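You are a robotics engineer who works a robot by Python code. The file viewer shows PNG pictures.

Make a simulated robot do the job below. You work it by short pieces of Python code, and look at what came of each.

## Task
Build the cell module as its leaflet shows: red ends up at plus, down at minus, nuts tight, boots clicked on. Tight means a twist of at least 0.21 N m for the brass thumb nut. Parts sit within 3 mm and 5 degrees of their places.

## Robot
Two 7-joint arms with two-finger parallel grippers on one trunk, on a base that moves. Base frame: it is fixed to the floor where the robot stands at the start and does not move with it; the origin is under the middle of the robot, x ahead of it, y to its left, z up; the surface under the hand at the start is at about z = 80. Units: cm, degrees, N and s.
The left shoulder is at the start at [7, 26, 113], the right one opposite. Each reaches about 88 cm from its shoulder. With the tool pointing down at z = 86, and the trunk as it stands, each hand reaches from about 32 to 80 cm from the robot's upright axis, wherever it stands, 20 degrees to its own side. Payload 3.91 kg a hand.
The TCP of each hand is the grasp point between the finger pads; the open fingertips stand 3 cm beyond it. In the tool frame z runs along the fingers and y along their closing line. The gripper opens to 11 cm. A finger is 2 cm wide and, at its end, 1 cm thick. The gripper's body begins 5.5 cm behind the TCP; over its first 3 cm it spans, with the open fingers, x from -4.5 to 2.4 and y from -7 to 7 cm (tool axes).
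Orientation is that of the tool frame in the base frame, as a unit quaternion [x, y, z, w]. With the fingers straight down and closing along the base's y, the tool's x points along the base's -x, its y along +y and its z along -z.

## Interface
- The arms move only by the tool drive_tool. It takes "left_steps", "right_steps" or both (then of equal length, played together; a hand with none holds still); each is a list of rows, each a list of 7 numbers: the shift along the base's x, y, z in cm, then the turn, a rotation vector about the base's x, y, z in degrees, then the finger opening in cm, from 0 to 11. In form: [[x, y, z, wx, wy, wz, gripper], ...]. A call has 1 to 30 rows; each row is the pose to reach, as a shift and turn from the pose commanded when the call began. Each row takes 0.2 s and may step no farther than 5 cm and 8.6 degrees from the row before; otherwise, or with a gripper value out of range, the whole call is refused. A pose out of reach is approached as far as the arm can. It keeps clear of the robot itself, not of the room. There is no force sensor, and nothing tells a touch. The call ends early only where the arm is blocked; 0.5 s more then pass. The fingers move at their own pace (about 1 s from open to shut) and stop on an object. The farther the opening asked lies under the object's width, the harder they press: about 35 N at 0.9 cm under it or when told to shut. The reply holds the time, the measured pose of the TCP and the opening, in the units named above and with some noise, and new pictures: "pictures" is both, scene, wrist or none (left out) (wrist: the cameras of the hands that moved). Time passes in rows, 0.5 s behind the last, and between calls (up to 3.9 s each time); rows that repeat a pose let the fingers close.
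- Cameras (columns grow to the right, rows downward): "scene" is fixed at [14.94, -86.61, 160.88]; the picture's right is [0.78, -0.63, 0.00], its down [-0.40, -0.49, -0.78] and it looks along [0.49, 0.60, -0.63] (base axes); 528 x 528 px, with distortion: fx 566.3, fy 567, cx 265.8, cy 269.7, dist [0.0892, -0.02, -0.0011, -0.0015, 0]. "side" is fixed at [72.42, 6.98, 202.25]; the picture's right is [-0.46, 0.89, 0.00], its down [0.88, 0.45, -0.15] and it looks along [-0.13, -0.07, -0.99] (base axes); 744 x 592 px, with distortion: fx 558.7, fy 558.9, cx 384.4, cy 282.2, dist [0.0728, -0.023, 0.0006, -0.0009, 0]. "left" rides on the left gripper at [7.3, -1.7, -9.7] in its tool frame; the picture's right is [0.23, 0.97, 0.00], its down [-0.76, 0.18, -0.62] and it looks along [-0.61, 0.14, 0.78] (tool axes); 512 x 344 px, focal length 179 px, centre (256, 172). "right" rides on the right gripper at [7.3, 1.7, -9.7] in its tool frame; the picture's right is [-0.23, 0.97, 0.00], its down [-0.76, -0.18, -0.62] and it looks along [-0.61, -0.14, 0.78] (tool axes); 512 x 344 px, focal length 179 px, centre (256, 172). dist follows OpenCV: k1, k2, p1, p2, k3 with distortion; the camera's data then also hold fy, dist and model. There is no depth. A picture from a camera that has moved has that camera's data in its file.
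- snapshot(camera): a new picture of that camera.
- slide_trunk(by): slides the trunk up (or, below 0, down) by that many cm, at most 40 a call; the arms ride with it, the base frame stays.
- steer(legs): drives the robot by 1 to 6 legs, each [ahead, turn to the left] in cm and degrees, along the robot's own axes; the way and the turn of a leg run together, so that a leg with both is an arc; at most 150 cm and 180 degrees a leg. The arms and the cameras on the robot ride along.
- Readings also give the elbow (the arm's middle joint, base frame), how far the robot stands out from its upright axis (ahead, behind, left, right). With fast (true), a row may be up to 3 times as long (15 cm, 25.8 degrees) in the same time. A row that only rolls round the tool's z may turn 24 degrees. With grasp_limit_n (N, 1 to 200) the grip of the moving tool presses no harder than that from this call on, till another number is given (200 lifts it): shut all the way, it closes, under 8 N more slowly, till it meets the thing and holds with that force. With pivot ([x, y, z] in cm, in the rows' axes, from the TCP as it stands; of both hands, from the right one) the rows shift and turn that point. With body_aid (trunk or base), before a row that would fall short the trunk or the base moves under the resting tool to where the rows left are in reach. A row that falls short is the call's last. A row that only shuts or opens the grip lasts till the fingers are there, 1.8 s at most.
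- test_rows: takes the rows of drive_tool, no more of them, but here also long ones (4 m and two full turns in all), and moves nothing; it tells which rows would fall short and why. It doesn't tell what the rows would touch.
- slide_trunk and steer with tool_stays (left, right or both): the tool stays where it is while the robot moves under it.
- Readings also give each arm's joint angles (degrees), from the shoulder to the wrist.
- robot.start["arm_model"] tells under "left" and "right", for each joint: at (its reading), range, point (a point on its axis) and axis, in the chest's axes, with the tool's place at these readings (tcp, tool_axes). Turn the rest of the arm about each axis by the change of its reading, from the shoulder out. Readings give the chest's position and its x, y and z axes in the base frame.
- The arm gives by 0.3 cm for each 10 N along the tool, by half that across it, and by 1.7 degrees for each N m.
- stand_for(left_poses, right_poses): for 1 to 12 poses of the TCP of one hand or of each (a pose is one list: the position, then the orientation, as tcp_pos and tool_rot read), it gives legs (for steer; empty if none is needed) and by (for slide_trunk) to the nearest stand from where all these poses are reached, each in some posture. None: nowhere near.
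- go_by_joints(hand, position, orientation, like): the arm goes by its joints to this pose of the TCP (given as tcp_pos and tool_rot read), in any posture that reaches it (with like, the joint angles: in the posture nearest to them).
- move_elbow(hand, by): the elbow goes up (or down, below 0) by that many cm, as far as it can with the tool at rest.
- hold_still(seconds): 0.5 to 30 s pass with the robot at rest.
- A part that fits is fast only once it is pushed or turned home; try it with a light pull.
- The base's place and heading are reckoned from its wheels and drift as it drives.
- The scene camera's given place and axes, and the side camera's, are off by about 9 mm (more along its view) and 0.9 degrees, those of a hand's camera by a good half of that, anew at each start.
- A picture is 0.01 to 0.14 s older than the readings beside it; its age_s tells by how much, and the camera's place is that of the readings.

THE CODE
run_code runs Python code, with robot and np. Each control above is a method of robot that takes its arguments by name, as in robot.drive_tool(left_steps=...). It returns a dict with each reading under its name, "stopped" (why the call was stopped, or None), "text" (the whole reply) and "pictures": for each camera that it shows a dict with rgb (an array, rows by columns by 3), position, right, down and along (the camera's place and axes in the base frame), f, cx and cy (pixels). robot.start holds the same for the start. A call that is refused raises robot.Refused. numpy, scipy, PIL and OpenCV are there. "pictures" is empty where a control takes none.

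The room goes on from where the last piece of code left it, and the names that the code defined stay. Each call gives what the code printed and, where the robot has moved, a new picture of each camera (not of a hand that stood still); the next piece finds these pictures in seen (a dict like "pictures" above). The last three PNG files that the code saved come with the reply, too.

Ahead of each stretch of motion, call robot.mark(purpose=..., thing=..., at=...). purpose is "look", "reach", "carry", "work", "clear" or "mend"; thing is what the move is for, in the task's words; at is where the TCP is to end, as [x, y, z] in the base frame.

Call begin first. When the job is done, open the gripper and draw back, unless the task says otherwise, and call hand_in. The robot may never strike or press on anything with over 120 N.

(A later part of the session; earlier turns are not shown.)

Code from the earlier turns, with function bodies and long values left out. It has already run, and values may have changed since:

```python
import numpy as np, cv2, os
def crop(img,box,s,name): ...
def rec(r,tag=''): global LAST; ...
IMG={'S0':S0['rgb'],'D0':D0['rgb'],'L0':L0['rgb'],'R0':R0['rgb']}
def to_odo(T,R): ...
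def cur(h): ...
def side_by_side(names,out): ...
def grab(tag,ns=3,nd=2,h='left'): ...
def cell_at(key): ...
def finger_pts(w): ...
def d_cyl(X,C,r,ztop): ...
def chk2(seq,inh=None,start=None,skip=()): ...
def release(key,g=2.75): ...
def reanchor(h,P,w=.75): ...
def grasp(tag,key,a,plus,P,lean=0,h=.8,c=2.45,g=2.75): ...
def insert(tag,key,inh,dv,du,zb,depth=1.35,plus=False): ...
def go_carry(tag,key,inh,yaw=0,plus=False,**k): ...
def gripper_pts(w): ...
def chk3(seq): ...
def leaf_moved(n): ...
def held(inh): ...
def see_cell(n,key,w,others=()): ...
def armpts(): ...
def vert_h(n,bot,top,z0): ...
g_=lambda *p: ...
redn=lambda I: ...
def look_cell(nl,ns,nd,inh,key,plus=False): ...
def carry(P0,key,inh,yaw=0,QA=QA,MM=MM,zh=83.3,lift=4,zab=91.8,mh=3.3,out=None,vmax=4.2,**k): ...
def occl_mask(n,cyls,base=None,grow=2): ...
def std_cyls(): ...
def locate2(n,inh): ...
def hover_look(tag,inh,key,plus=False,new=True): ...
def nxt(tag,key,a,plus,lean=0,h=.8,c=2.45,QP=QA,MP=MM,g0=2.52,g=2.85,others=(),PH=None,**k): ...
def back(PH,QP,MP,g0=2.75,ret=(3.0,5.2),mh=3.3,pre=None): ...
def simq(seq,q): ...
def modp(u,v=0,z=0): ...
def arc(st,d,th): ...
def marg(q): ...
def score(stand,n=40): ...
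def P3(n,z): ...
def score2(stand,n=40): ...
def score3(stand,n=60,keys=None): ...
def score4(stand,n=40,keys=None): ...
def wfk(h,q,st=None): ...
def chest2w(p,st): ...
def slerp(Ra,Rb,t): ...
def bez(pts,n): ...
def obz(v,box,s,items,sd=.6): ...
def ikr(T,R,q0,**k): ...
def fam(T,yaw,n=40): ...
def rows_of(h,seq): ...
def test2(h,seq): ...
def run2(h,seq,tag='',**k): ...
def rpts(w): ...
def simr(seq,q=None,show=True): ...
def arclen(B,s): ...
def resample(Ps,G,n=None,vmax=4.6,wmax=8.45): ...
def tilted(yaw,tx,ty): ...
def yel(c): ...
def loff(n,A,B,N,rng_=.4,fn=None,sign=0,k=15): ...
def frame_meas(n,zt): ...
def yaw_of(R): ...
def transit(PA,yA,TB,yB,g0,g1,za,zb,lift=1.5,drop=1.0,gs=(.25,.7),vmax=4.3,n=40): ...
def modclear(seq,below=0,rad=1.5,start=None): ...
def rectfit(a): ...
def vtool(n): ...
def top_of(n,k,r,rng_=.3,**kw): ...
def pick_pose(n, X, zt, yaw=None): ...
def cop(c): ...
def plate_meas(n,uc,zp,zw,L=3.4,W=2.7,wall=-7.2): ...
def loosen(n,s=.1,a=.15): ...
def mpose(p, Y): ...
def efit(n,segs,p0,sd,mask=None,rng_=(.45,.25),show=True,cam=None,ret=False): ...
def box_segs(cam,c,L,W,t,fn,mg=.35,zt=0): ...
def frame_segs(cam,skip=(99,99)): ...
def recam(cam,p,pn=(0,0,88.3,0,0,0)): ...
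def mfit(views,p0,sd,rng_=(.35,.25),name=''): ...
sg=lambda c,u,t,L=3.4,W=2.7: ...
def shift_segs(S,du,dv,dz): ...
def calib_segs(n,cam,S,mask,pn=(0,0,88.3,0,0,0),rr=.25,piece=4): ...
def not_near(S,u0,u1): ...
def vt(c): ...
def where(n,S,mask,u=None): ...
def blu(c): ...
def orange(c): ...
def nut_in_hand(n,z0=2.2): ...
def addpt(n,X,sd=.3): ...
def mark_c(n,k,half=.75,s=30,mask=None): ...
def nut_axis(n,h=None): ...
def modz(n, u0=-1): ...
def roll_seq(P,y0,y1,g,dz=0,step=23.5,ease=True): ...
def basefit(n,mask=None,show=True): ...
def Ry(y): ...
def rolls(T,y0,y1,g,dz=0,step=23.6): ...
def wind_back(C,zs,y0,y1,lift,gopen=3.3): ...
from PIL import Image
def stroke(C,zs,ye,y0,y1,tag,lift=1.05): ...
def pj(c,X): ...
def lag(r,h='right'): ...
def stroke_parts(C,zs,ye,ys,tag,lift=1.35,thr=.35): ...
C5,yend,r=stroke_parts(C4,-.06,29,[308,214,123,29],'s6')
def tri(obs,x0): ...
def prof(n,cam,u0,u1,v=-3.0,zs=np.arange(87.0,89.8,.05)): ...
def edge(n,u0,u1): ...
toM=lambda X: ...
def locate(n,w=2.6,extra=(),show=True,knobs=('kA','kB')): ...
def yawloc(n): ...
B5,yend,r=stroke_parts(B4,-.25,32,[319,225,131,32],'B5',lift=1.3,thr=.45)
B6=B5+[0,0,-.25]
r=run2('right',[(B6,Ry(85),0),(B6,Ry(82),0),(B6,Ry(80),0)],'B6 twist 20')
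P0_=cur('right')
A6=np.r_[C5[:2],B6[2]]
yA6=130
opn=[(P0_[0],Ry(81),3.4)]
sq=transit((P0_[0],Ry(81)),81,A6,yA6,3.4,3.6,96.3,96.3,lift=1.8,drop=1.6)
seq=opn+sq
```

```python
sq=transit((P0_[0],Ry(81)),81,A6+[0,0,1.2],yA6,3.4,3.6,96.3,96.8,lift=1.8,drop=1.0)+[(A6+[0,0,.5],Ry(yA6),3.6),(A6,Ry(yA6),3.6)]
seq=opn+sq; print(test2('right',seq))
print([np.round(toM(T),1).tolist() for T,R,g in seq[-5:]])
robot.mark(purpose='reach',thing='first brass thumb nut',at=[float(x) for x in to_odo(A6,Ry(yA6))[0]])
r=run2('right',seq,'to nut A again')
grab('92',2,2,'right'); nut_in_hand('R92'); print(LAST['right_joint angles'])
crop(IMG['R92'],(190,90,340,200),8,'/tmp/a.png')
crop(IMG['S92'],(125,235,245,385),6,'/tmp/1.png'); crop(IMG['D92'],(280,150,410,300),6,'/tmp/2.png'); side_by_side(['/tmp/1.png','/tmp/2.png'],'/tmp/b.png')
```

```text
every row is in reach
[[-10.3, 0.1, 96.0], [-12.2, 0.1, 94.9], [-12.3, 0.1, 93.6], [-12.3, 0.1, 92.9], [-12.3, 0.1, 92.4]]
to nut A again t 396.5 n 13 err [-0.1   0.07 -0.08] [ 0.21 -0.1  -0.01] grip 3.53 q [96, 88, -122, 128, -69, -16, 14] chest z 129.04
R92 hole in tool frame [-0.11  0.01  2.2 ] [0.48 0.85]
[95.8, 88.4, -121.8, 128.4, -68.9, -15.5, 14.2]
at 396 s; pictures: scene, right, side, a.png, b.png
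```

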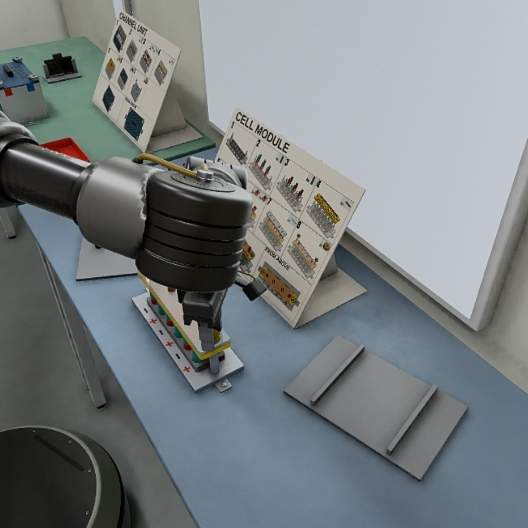

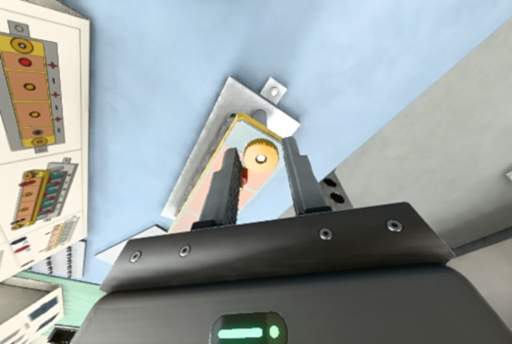

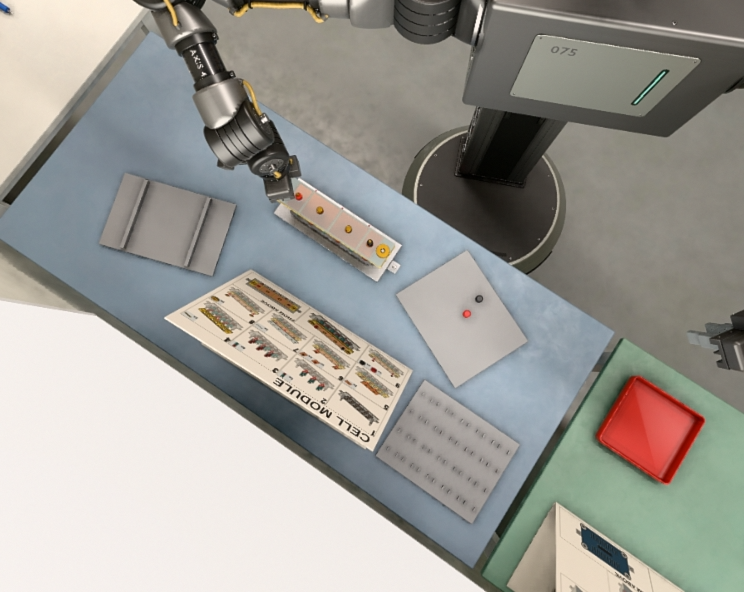

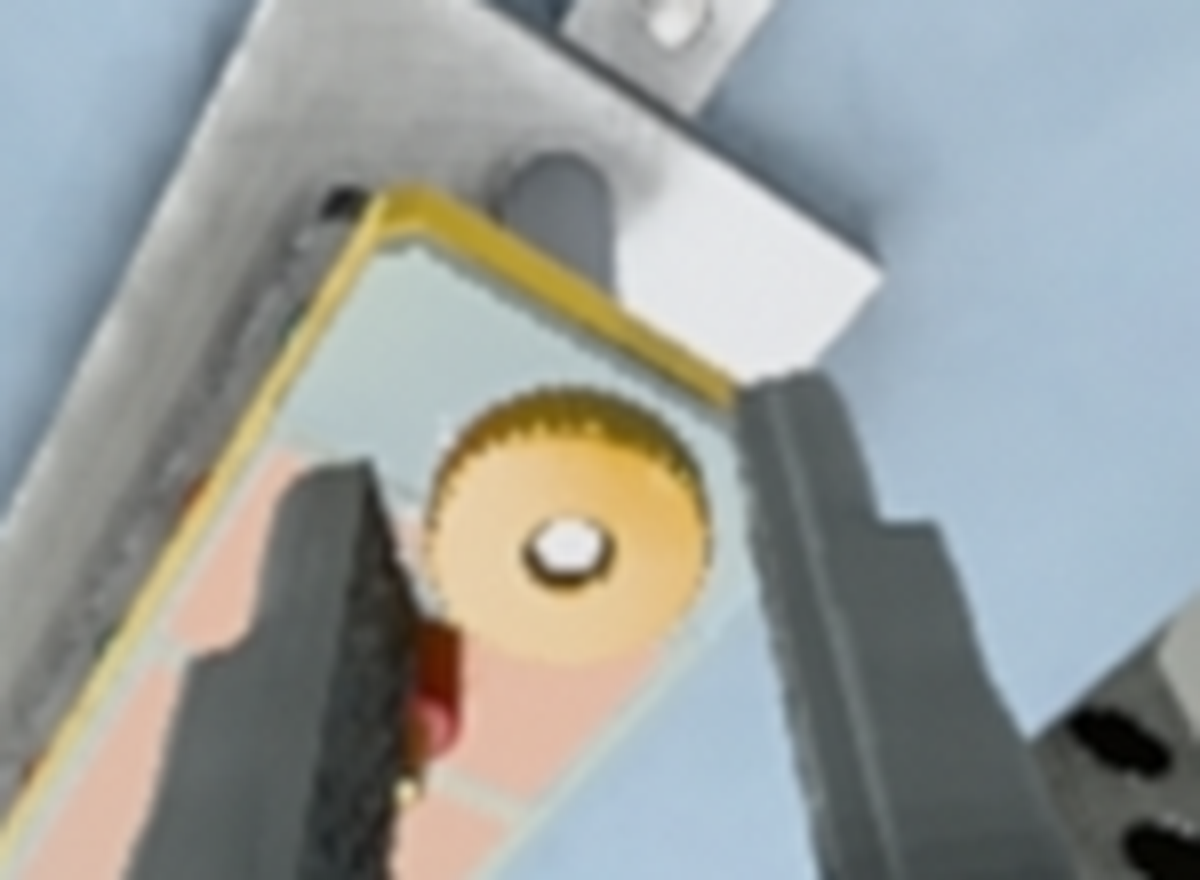

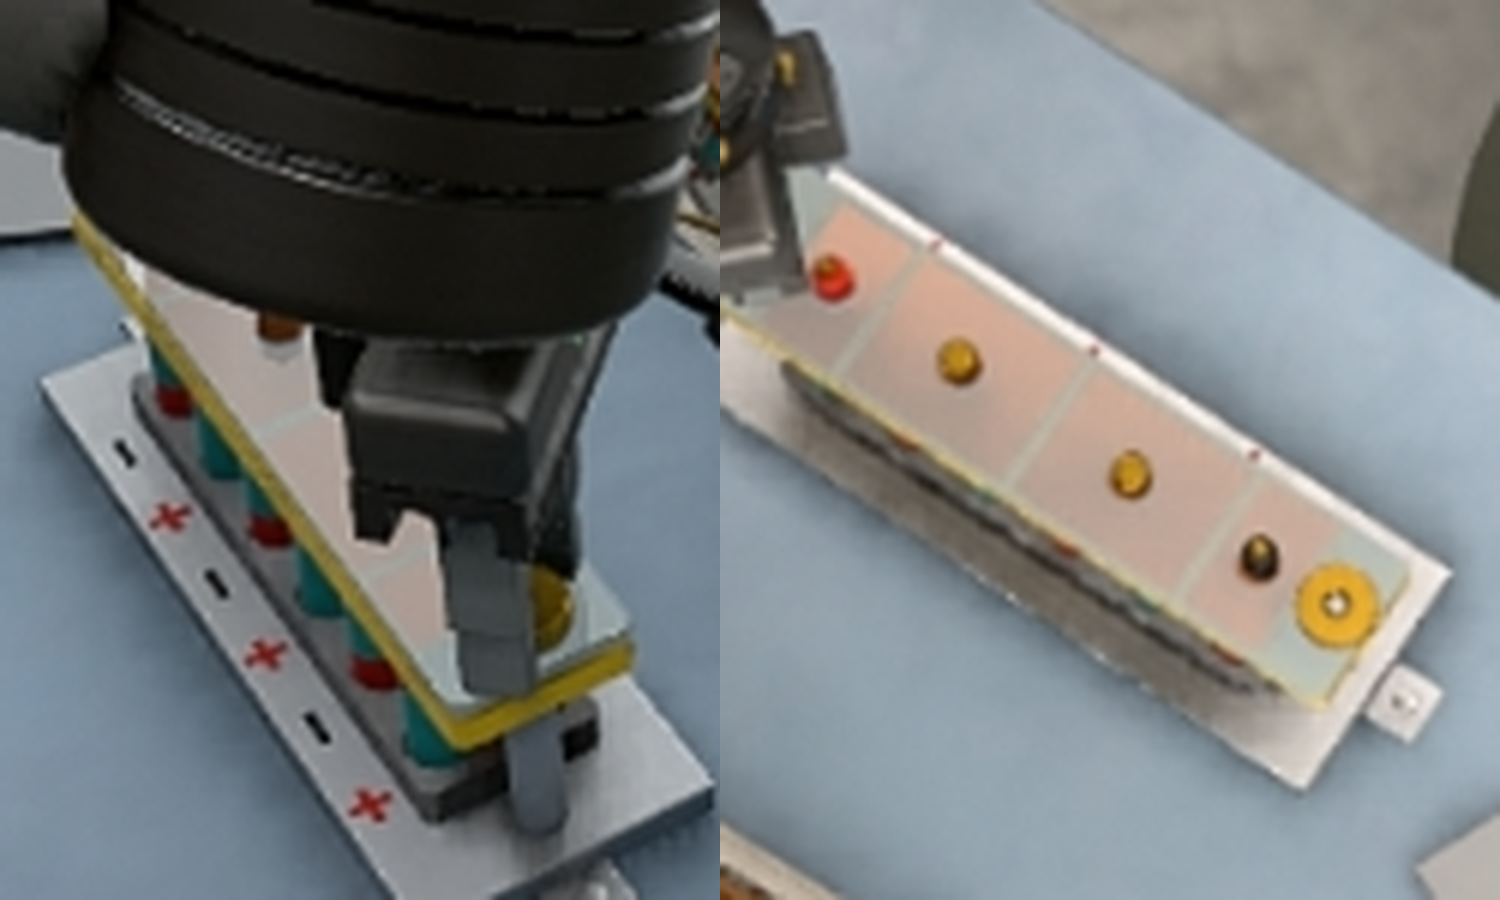

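```python
robot.mark(purpose='work',thing='first brass thumb nut',at=[float(x) for x in to_odo(A6,Ry(80))[0]])
y=yA6
seq=[(A6,Ry(y),0)]+[(A6,Ry(y-d),0) for d in (5,10,15)]; r=run2('right',seq,'A twist'); y-=15
hist=[(y,lag(r),r['right_grip_width'])]
while hist[-1][1]<.5 and y>70:
    r=run2('right',[(A6,Ry(y-d),0) for d in (5,10,14)],'A twist'); y-=14; hist.append((y,lag(r),r['right_grip_width']))
print(hist); yA_end=y
grab('93',2,2,'right'); nut_in_hand('R93'); print(yaw_of(vtool('R93')[1]))
crop(IMG['R93'],(190,90,340,200),8,'/tmp/a.png')
crop(IMG['S93'],(125,235,245,385),6,'/tmp/1.png'); crop(IMG['D93'],(280,150,410,300),6,'/tmp/2.png'); side_by_side(['/tmp/1.png','/tmp/2.png'],'/tmp/b.png')
```

```text
A twist t 398.1 n 4 err [-0.11  0.06 -0.08] [ 0.1  -0.06  0.47] grip 2.55 q [95, 89, -121, 129, -69, -16, 29] chest z 129.04
A twist t 399.2 n 3 err [-0.13  0.06 -0.06] [0.   0.   0.43] grip 2.61 q [94, 89, -120, 129, -69, -16, 43] chest z 129.05
A twist t 400.6 n 3 err [-0.14  0.1  -0.06] [ 0.08  0.08 -0.09] grip 2.73 q [93, 88, -119, 129, -69, -16, 57] chest z 129.04
A twist t 401.7 n 3 err [-0.09  0.04  0.08] [ 0.16 -0.02 -0.1 ] grip 2.64 q [92, 89, -118, 129, -69, -16, 71] chest z 129.04
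A twist t 403.1 n 3 err [-0.02 -0.    0.05] [0.14 0.21 0.22] grip 2.61 q [91, 89, -117, 128, -69, -15, 85] chest z 129.1
[(115, 0.4678880018665634, 2.55), (101, 0.4307284744637953, 2.61), (87, -0.09412163196446846, 2.73), (73, -0.09922256034933011, 2.64), (59, 0.22420646269307784, 2.61)]
R93 hole in tool frame [0.01 0.02 2.2 ] [0.48 0.88]
59.30660765457642
at 403 s; pictures: scene, right, side, a.png, b.png
```

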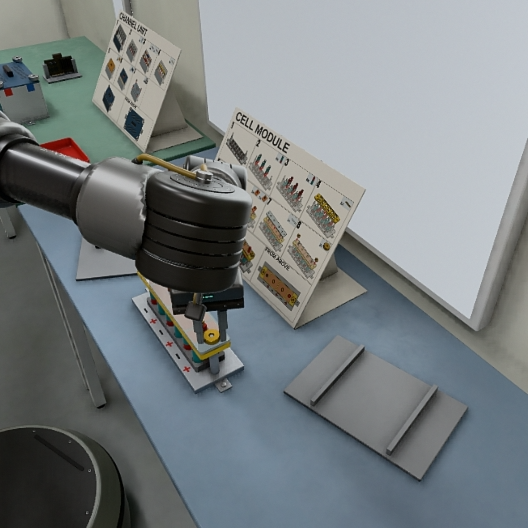

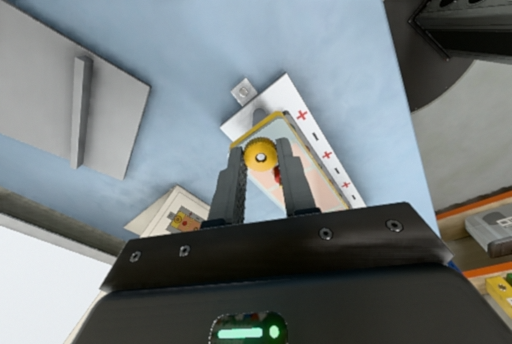

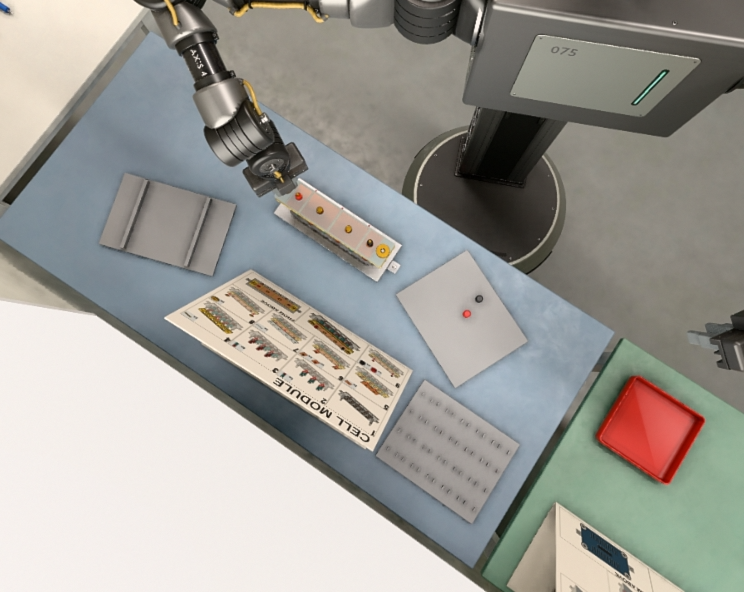

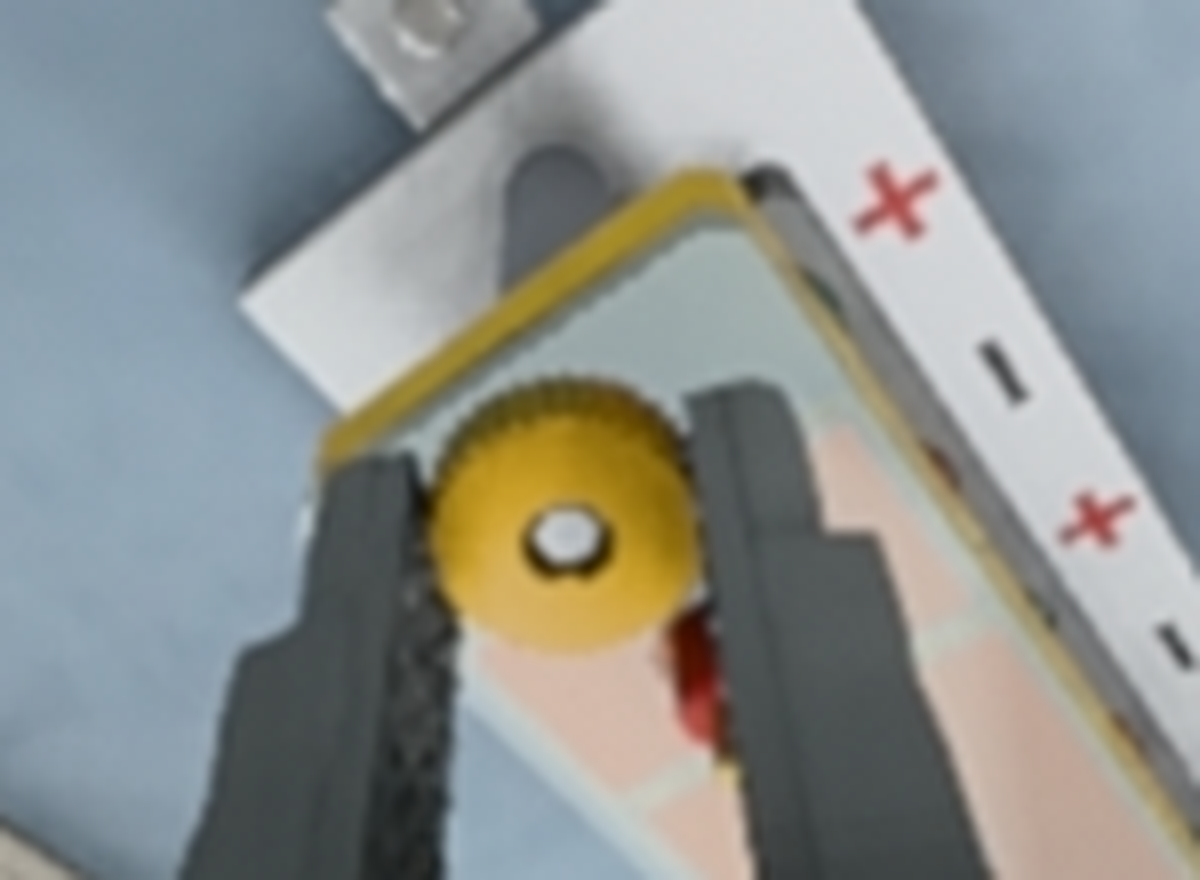

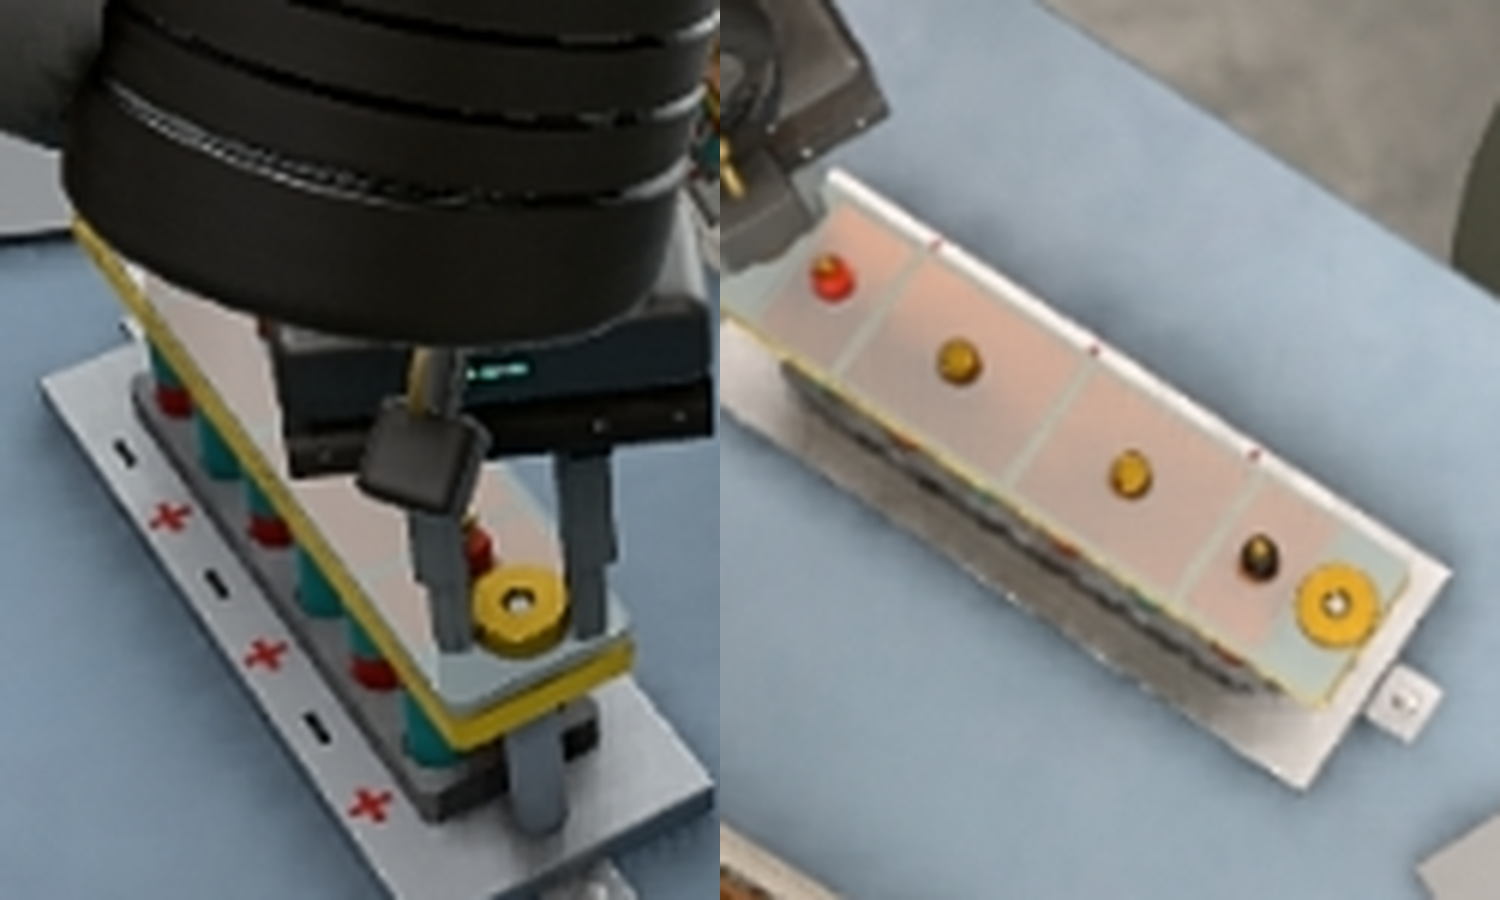

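```python
r=run2('right',[(A6,Ry(59),0),(A6,Ry(57),0),(A6,Ry(55),0),(A6,Ry(53),0)],'A firm',grasp_limit_n=34); yA_end=53
grab('94',2,2,'right'); nut_in_hand('R94'); print(yaw_of(vtool('R94')[1]))
crop(IMG['R93'],(225,120,300,190),11,'/tmp/1.png'); crop(IMG['R94'],(225,120,300,190),11,'/tmp/2.png'); side_by_side(['/tmp/1.png','/tmp/2.png'],'/tmp/a.png')
```

```text
A firm t 404.2 n 4 err [-0.04 -0.04  0.05] [0.05 0.15 0.99] grip 2.59 q [91, 88, -116, 129, -70, -16, 90] chest z 129.09
R94 hole in tool frame [-0.03  0.02  2.2 ] [0.48 0.79]
53.956816482802516
at 404 s; pictures: scene, right, side, a.png
```

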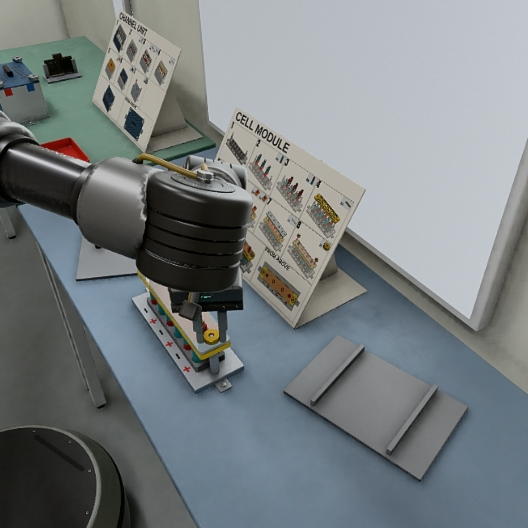

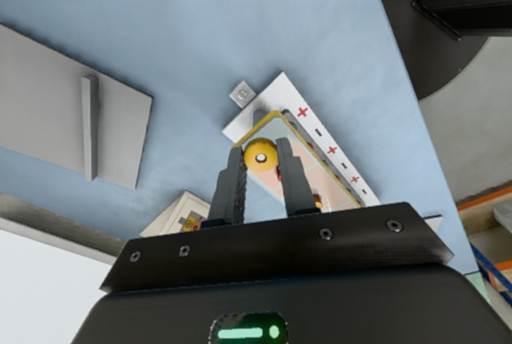

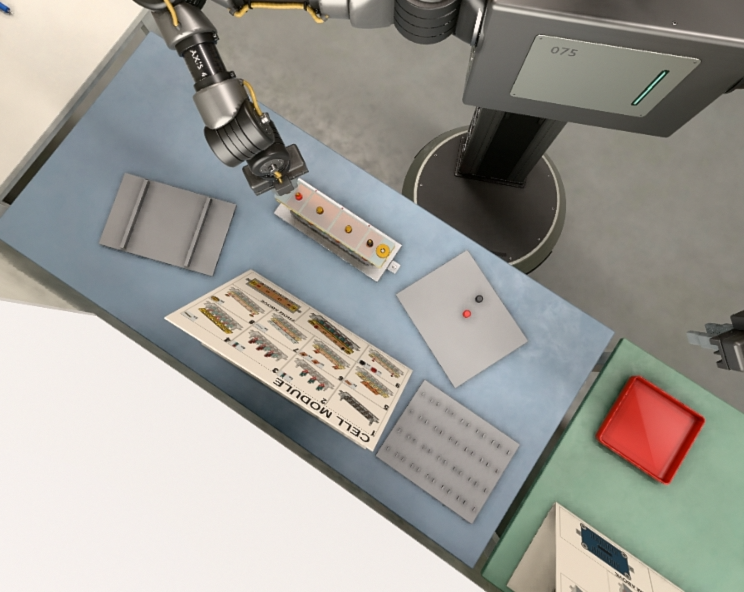

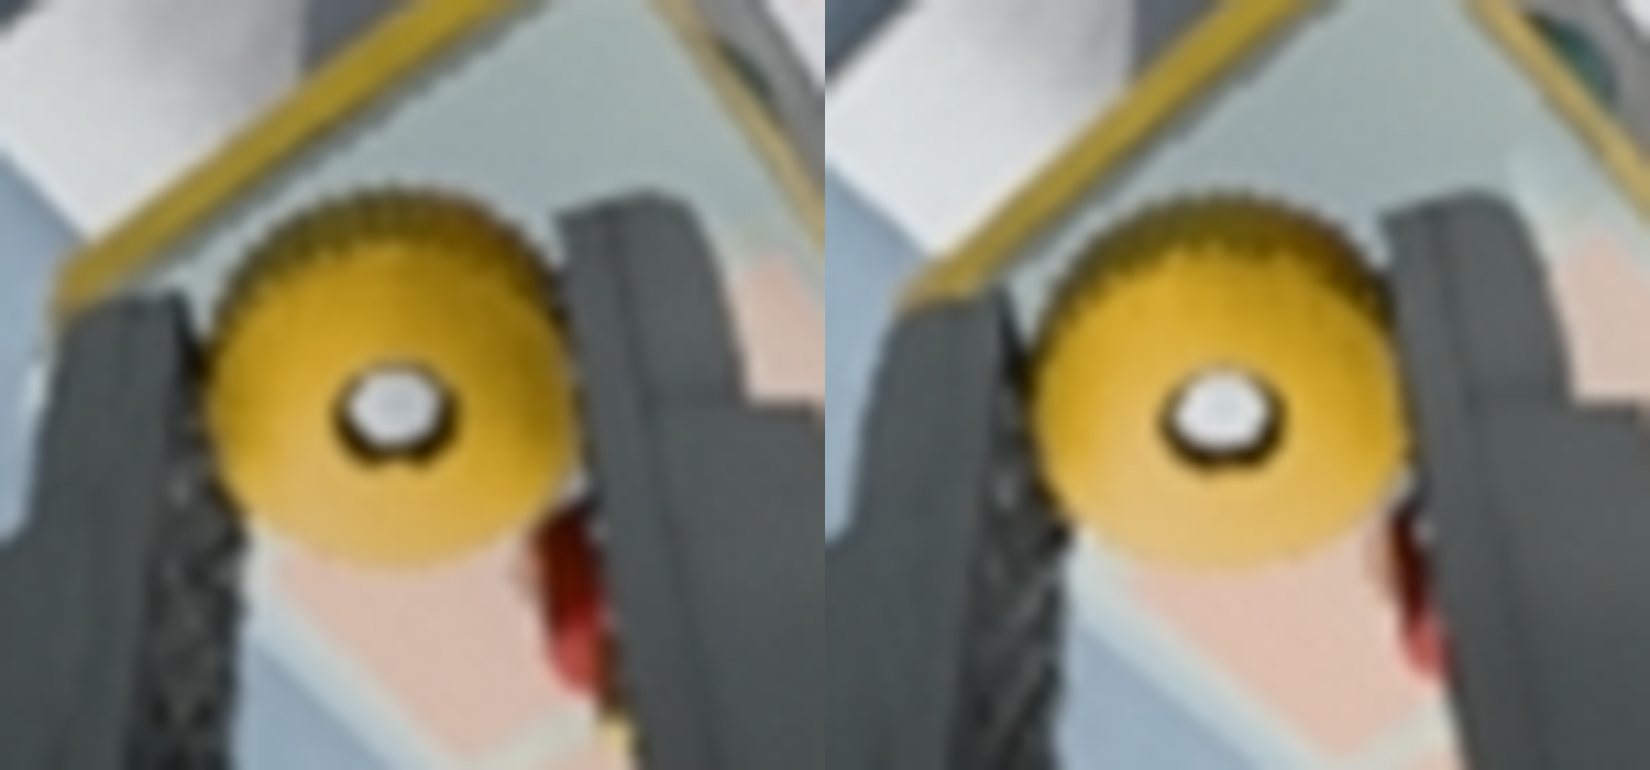

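```python
crop(IMG['R90'],(0,80,200,300),6,'/tmp/a.png')
crop(IMG['R82'],(430,0,512,90),10,'/tmp/1.png'); crop(IMG['R81'],(140,10,222,100),10,'/tmp/2.png'); side_by_side(['/tmp/1.png','/tmp/2.png'],'/tmp/b.png')
crop(IMG['R84'],(0,140,260,344),5,'/tmp/c.png')
```

```text
at 404 s; pictures: a.png, b.png, c.png
```

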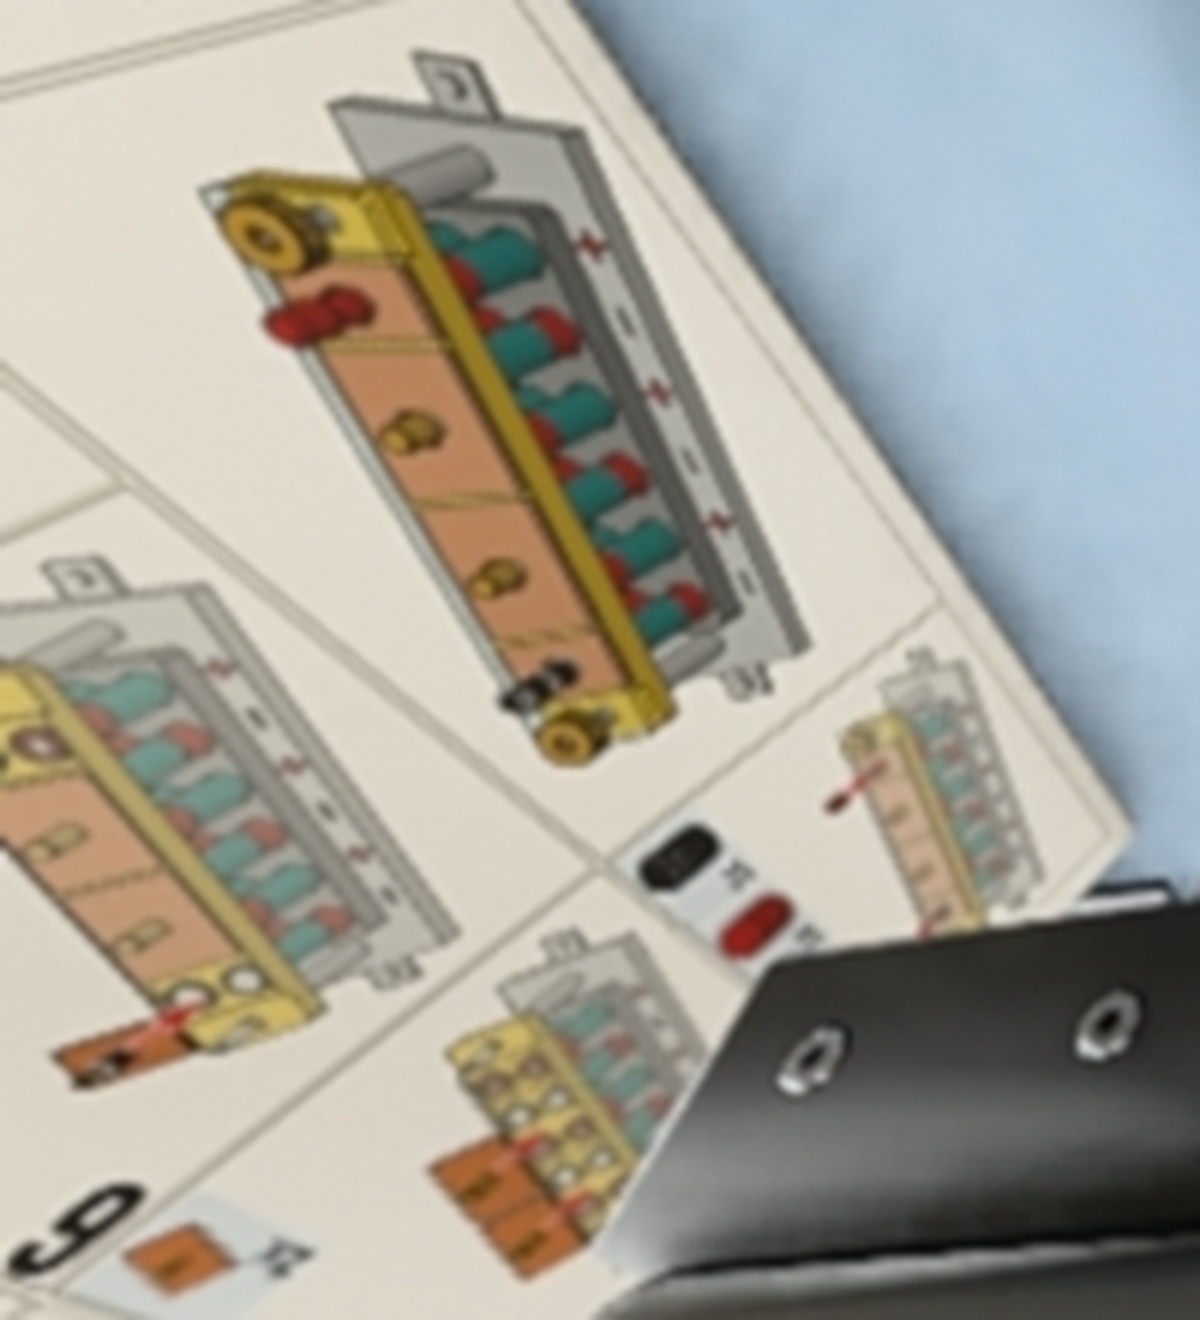

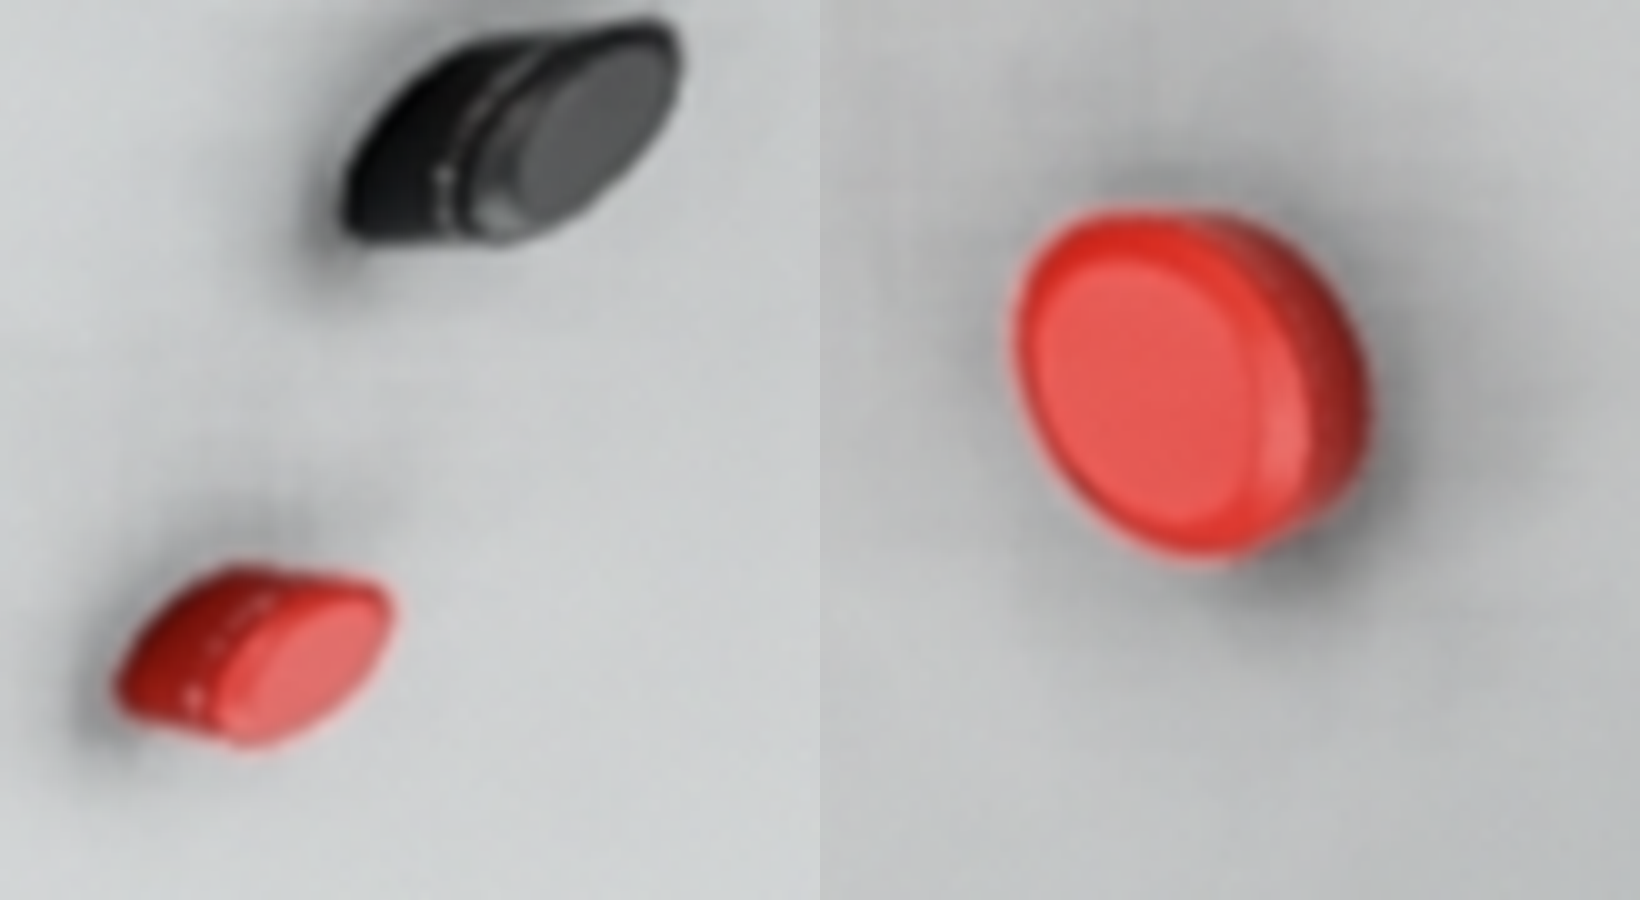

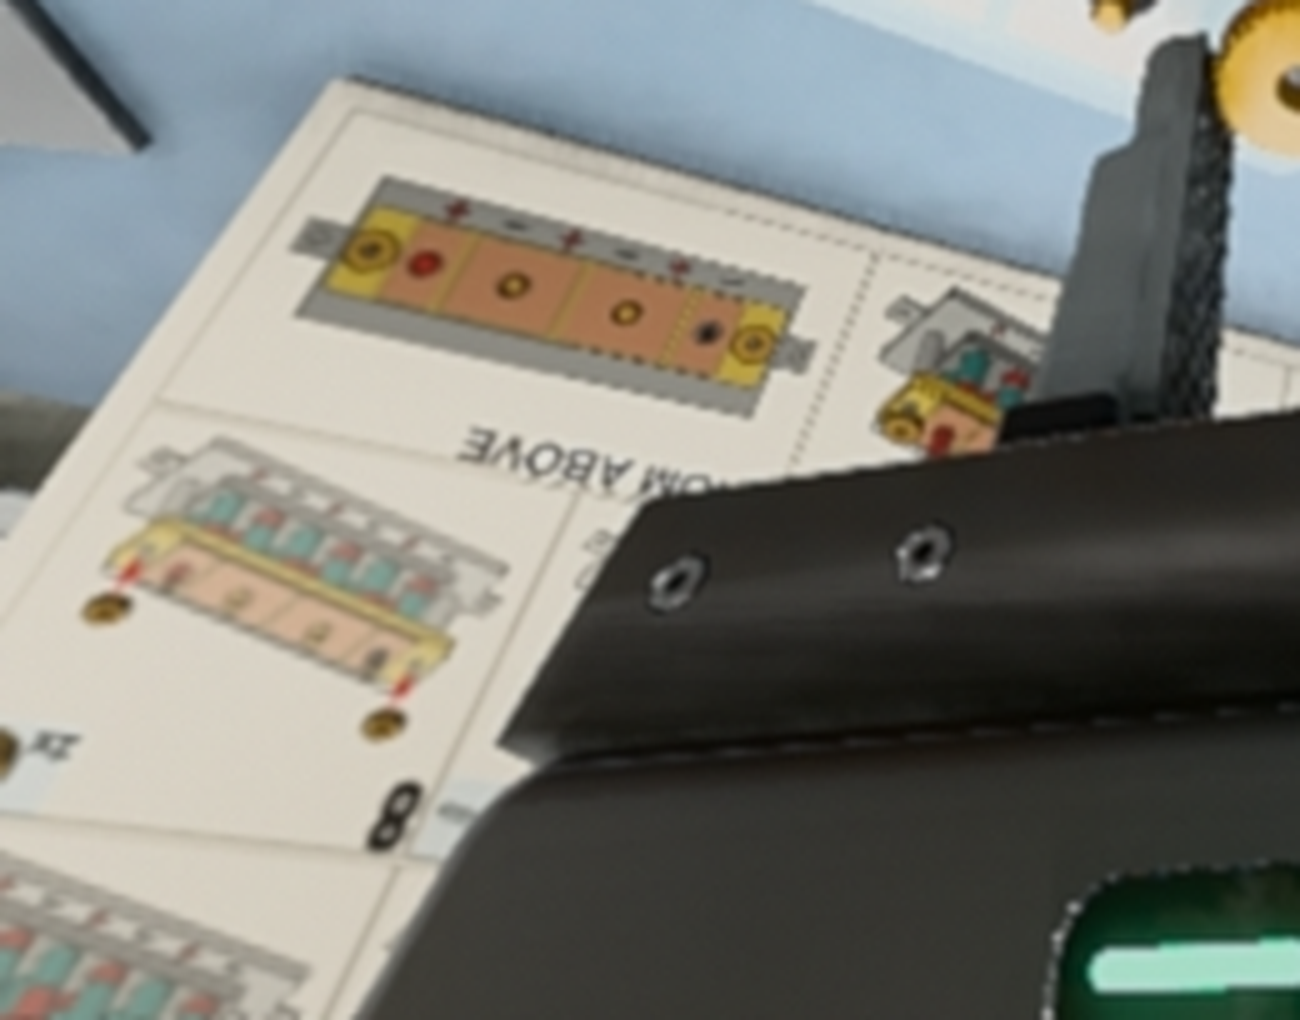

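```python
P0_=cur('right'); HBR=np.array([54.66,17.42,85.9]); yBt=84
opn=[(P0_[0],Ry(54),3.3)]
sq=transit((P0_[0],Ry(54)),54,HBR,yBt,3.3,2.6,96.8,97.5,lift=2.2,drop=1.0,gs=(.4,.8))
seq=opn+sq; modclear(seq); Q=simr(seq); print(test2('right',seq))
for T,R,g in seq: print(np.round(toM(T),1),round(yaw_of(R)%360),round(g,1))
```

```text
clear [ 0.   0.   1.   2.5  4.8  5.1  5.2  3.9  3.5  3.4  4.9  8.1 10.5  8.3  5.5  3.2  2. ]
q end [  80.    8. -111.   95.  -68.  -11.  109.] min [  80.    8. -117.   95.  -77.  -16.   90.] max [  95.   89. -107.  139.  -68.   -7.  129.] err 0.00 hand-leaf 14.6 arm-leaf 24.1 wb 33.3
every row is in reach
[-12.3   0.1  92.4] 54 3.3
[-12.3   0.1  93.8] 54 3.3
[-11.    0.1  95.6] 54 3.3
[-7.5  0.1 96.2] 56 3.3
[-3.5  0.1 96.5] 59 3.3
[ 0.5  0.1 96.7] 61 3.3
[ 4.6  0.1 96.8] 64 3.3
[ 8.7  0.1 96.8] 67 3.3
[12.7  0.1 96.7] 69 3.1
[16.8  0.1 96.5] 72 3.0
[20.8  0.1 96.2] 75 2.9
[24.8  0.1 95.5] 78 2.7
[28.7  0.1 94.4] 80 2.6
[32.1  0.1 92.2] 83 2.6
[33.7  0.1 89.3] 84 2.6
[34.   0.1 87.1] 84 2.6
[34.   0.1 85.9] 84 2.6
at 404 s; pictures: scene, side
```

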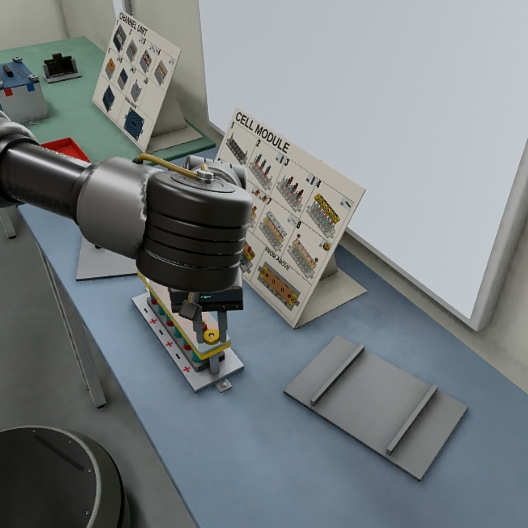

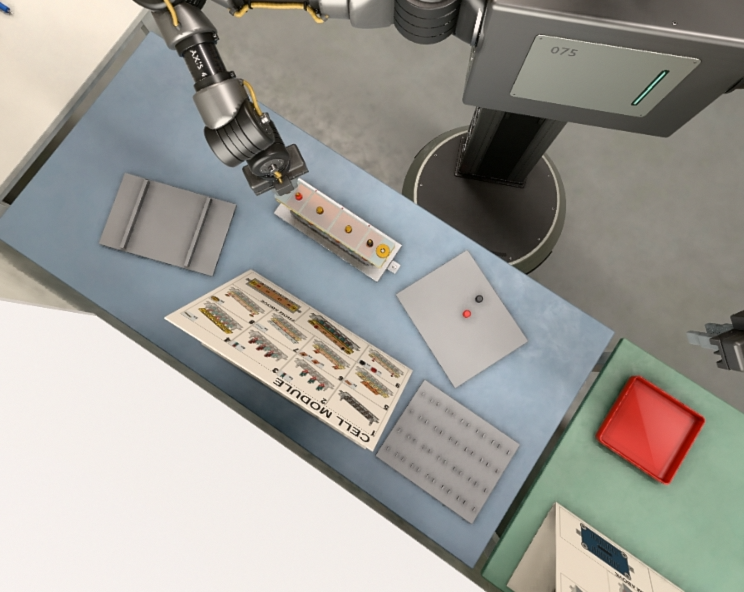

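```python
opn=[(P0_[0],P0_[1],3.3)]
sq=transit(P0_,53,HBR,yBt,3.3,2.6,96.6,96.5,lift=2.2,drop=1.0,gs=(.4,.8)); modclear(sq)
robot.mark(purpose='reach',thing='red boot',at=[float(x) for x in to_odo(np.r_[HBR[:2],83.9],Ry(yBt))[0]])
r=run2('right',opn+sq,'to red boot')
grab('95',3,2,'right')
Image.fromarray(IMG['R95']).resize((1536,1032),Image.LANCZOS).save('/tmp/a.png')
crop(IMG['R95'],(200,90,340,200),8,'/tmp/b.png')
crop(IMG['S95'],(70,200,260,400),6,'/tmp/c.png')
```

```text
clear [0.  1.1 2.5 4.6 4.8 4.9 3.  2.8 3.1 6.3 9.7 8.6 5.8 3.3 2.1]
to red boot t 408.4 n 16 err [-0.24 -0.   -0.03] [-0.24  0.09 -0.18] grip 2.59 q [82, 7, -115, 95, -65, -10, 111] chest z 129.1
at 408 s; pictures: scene, right, side, a.png, b.png, c.png
```

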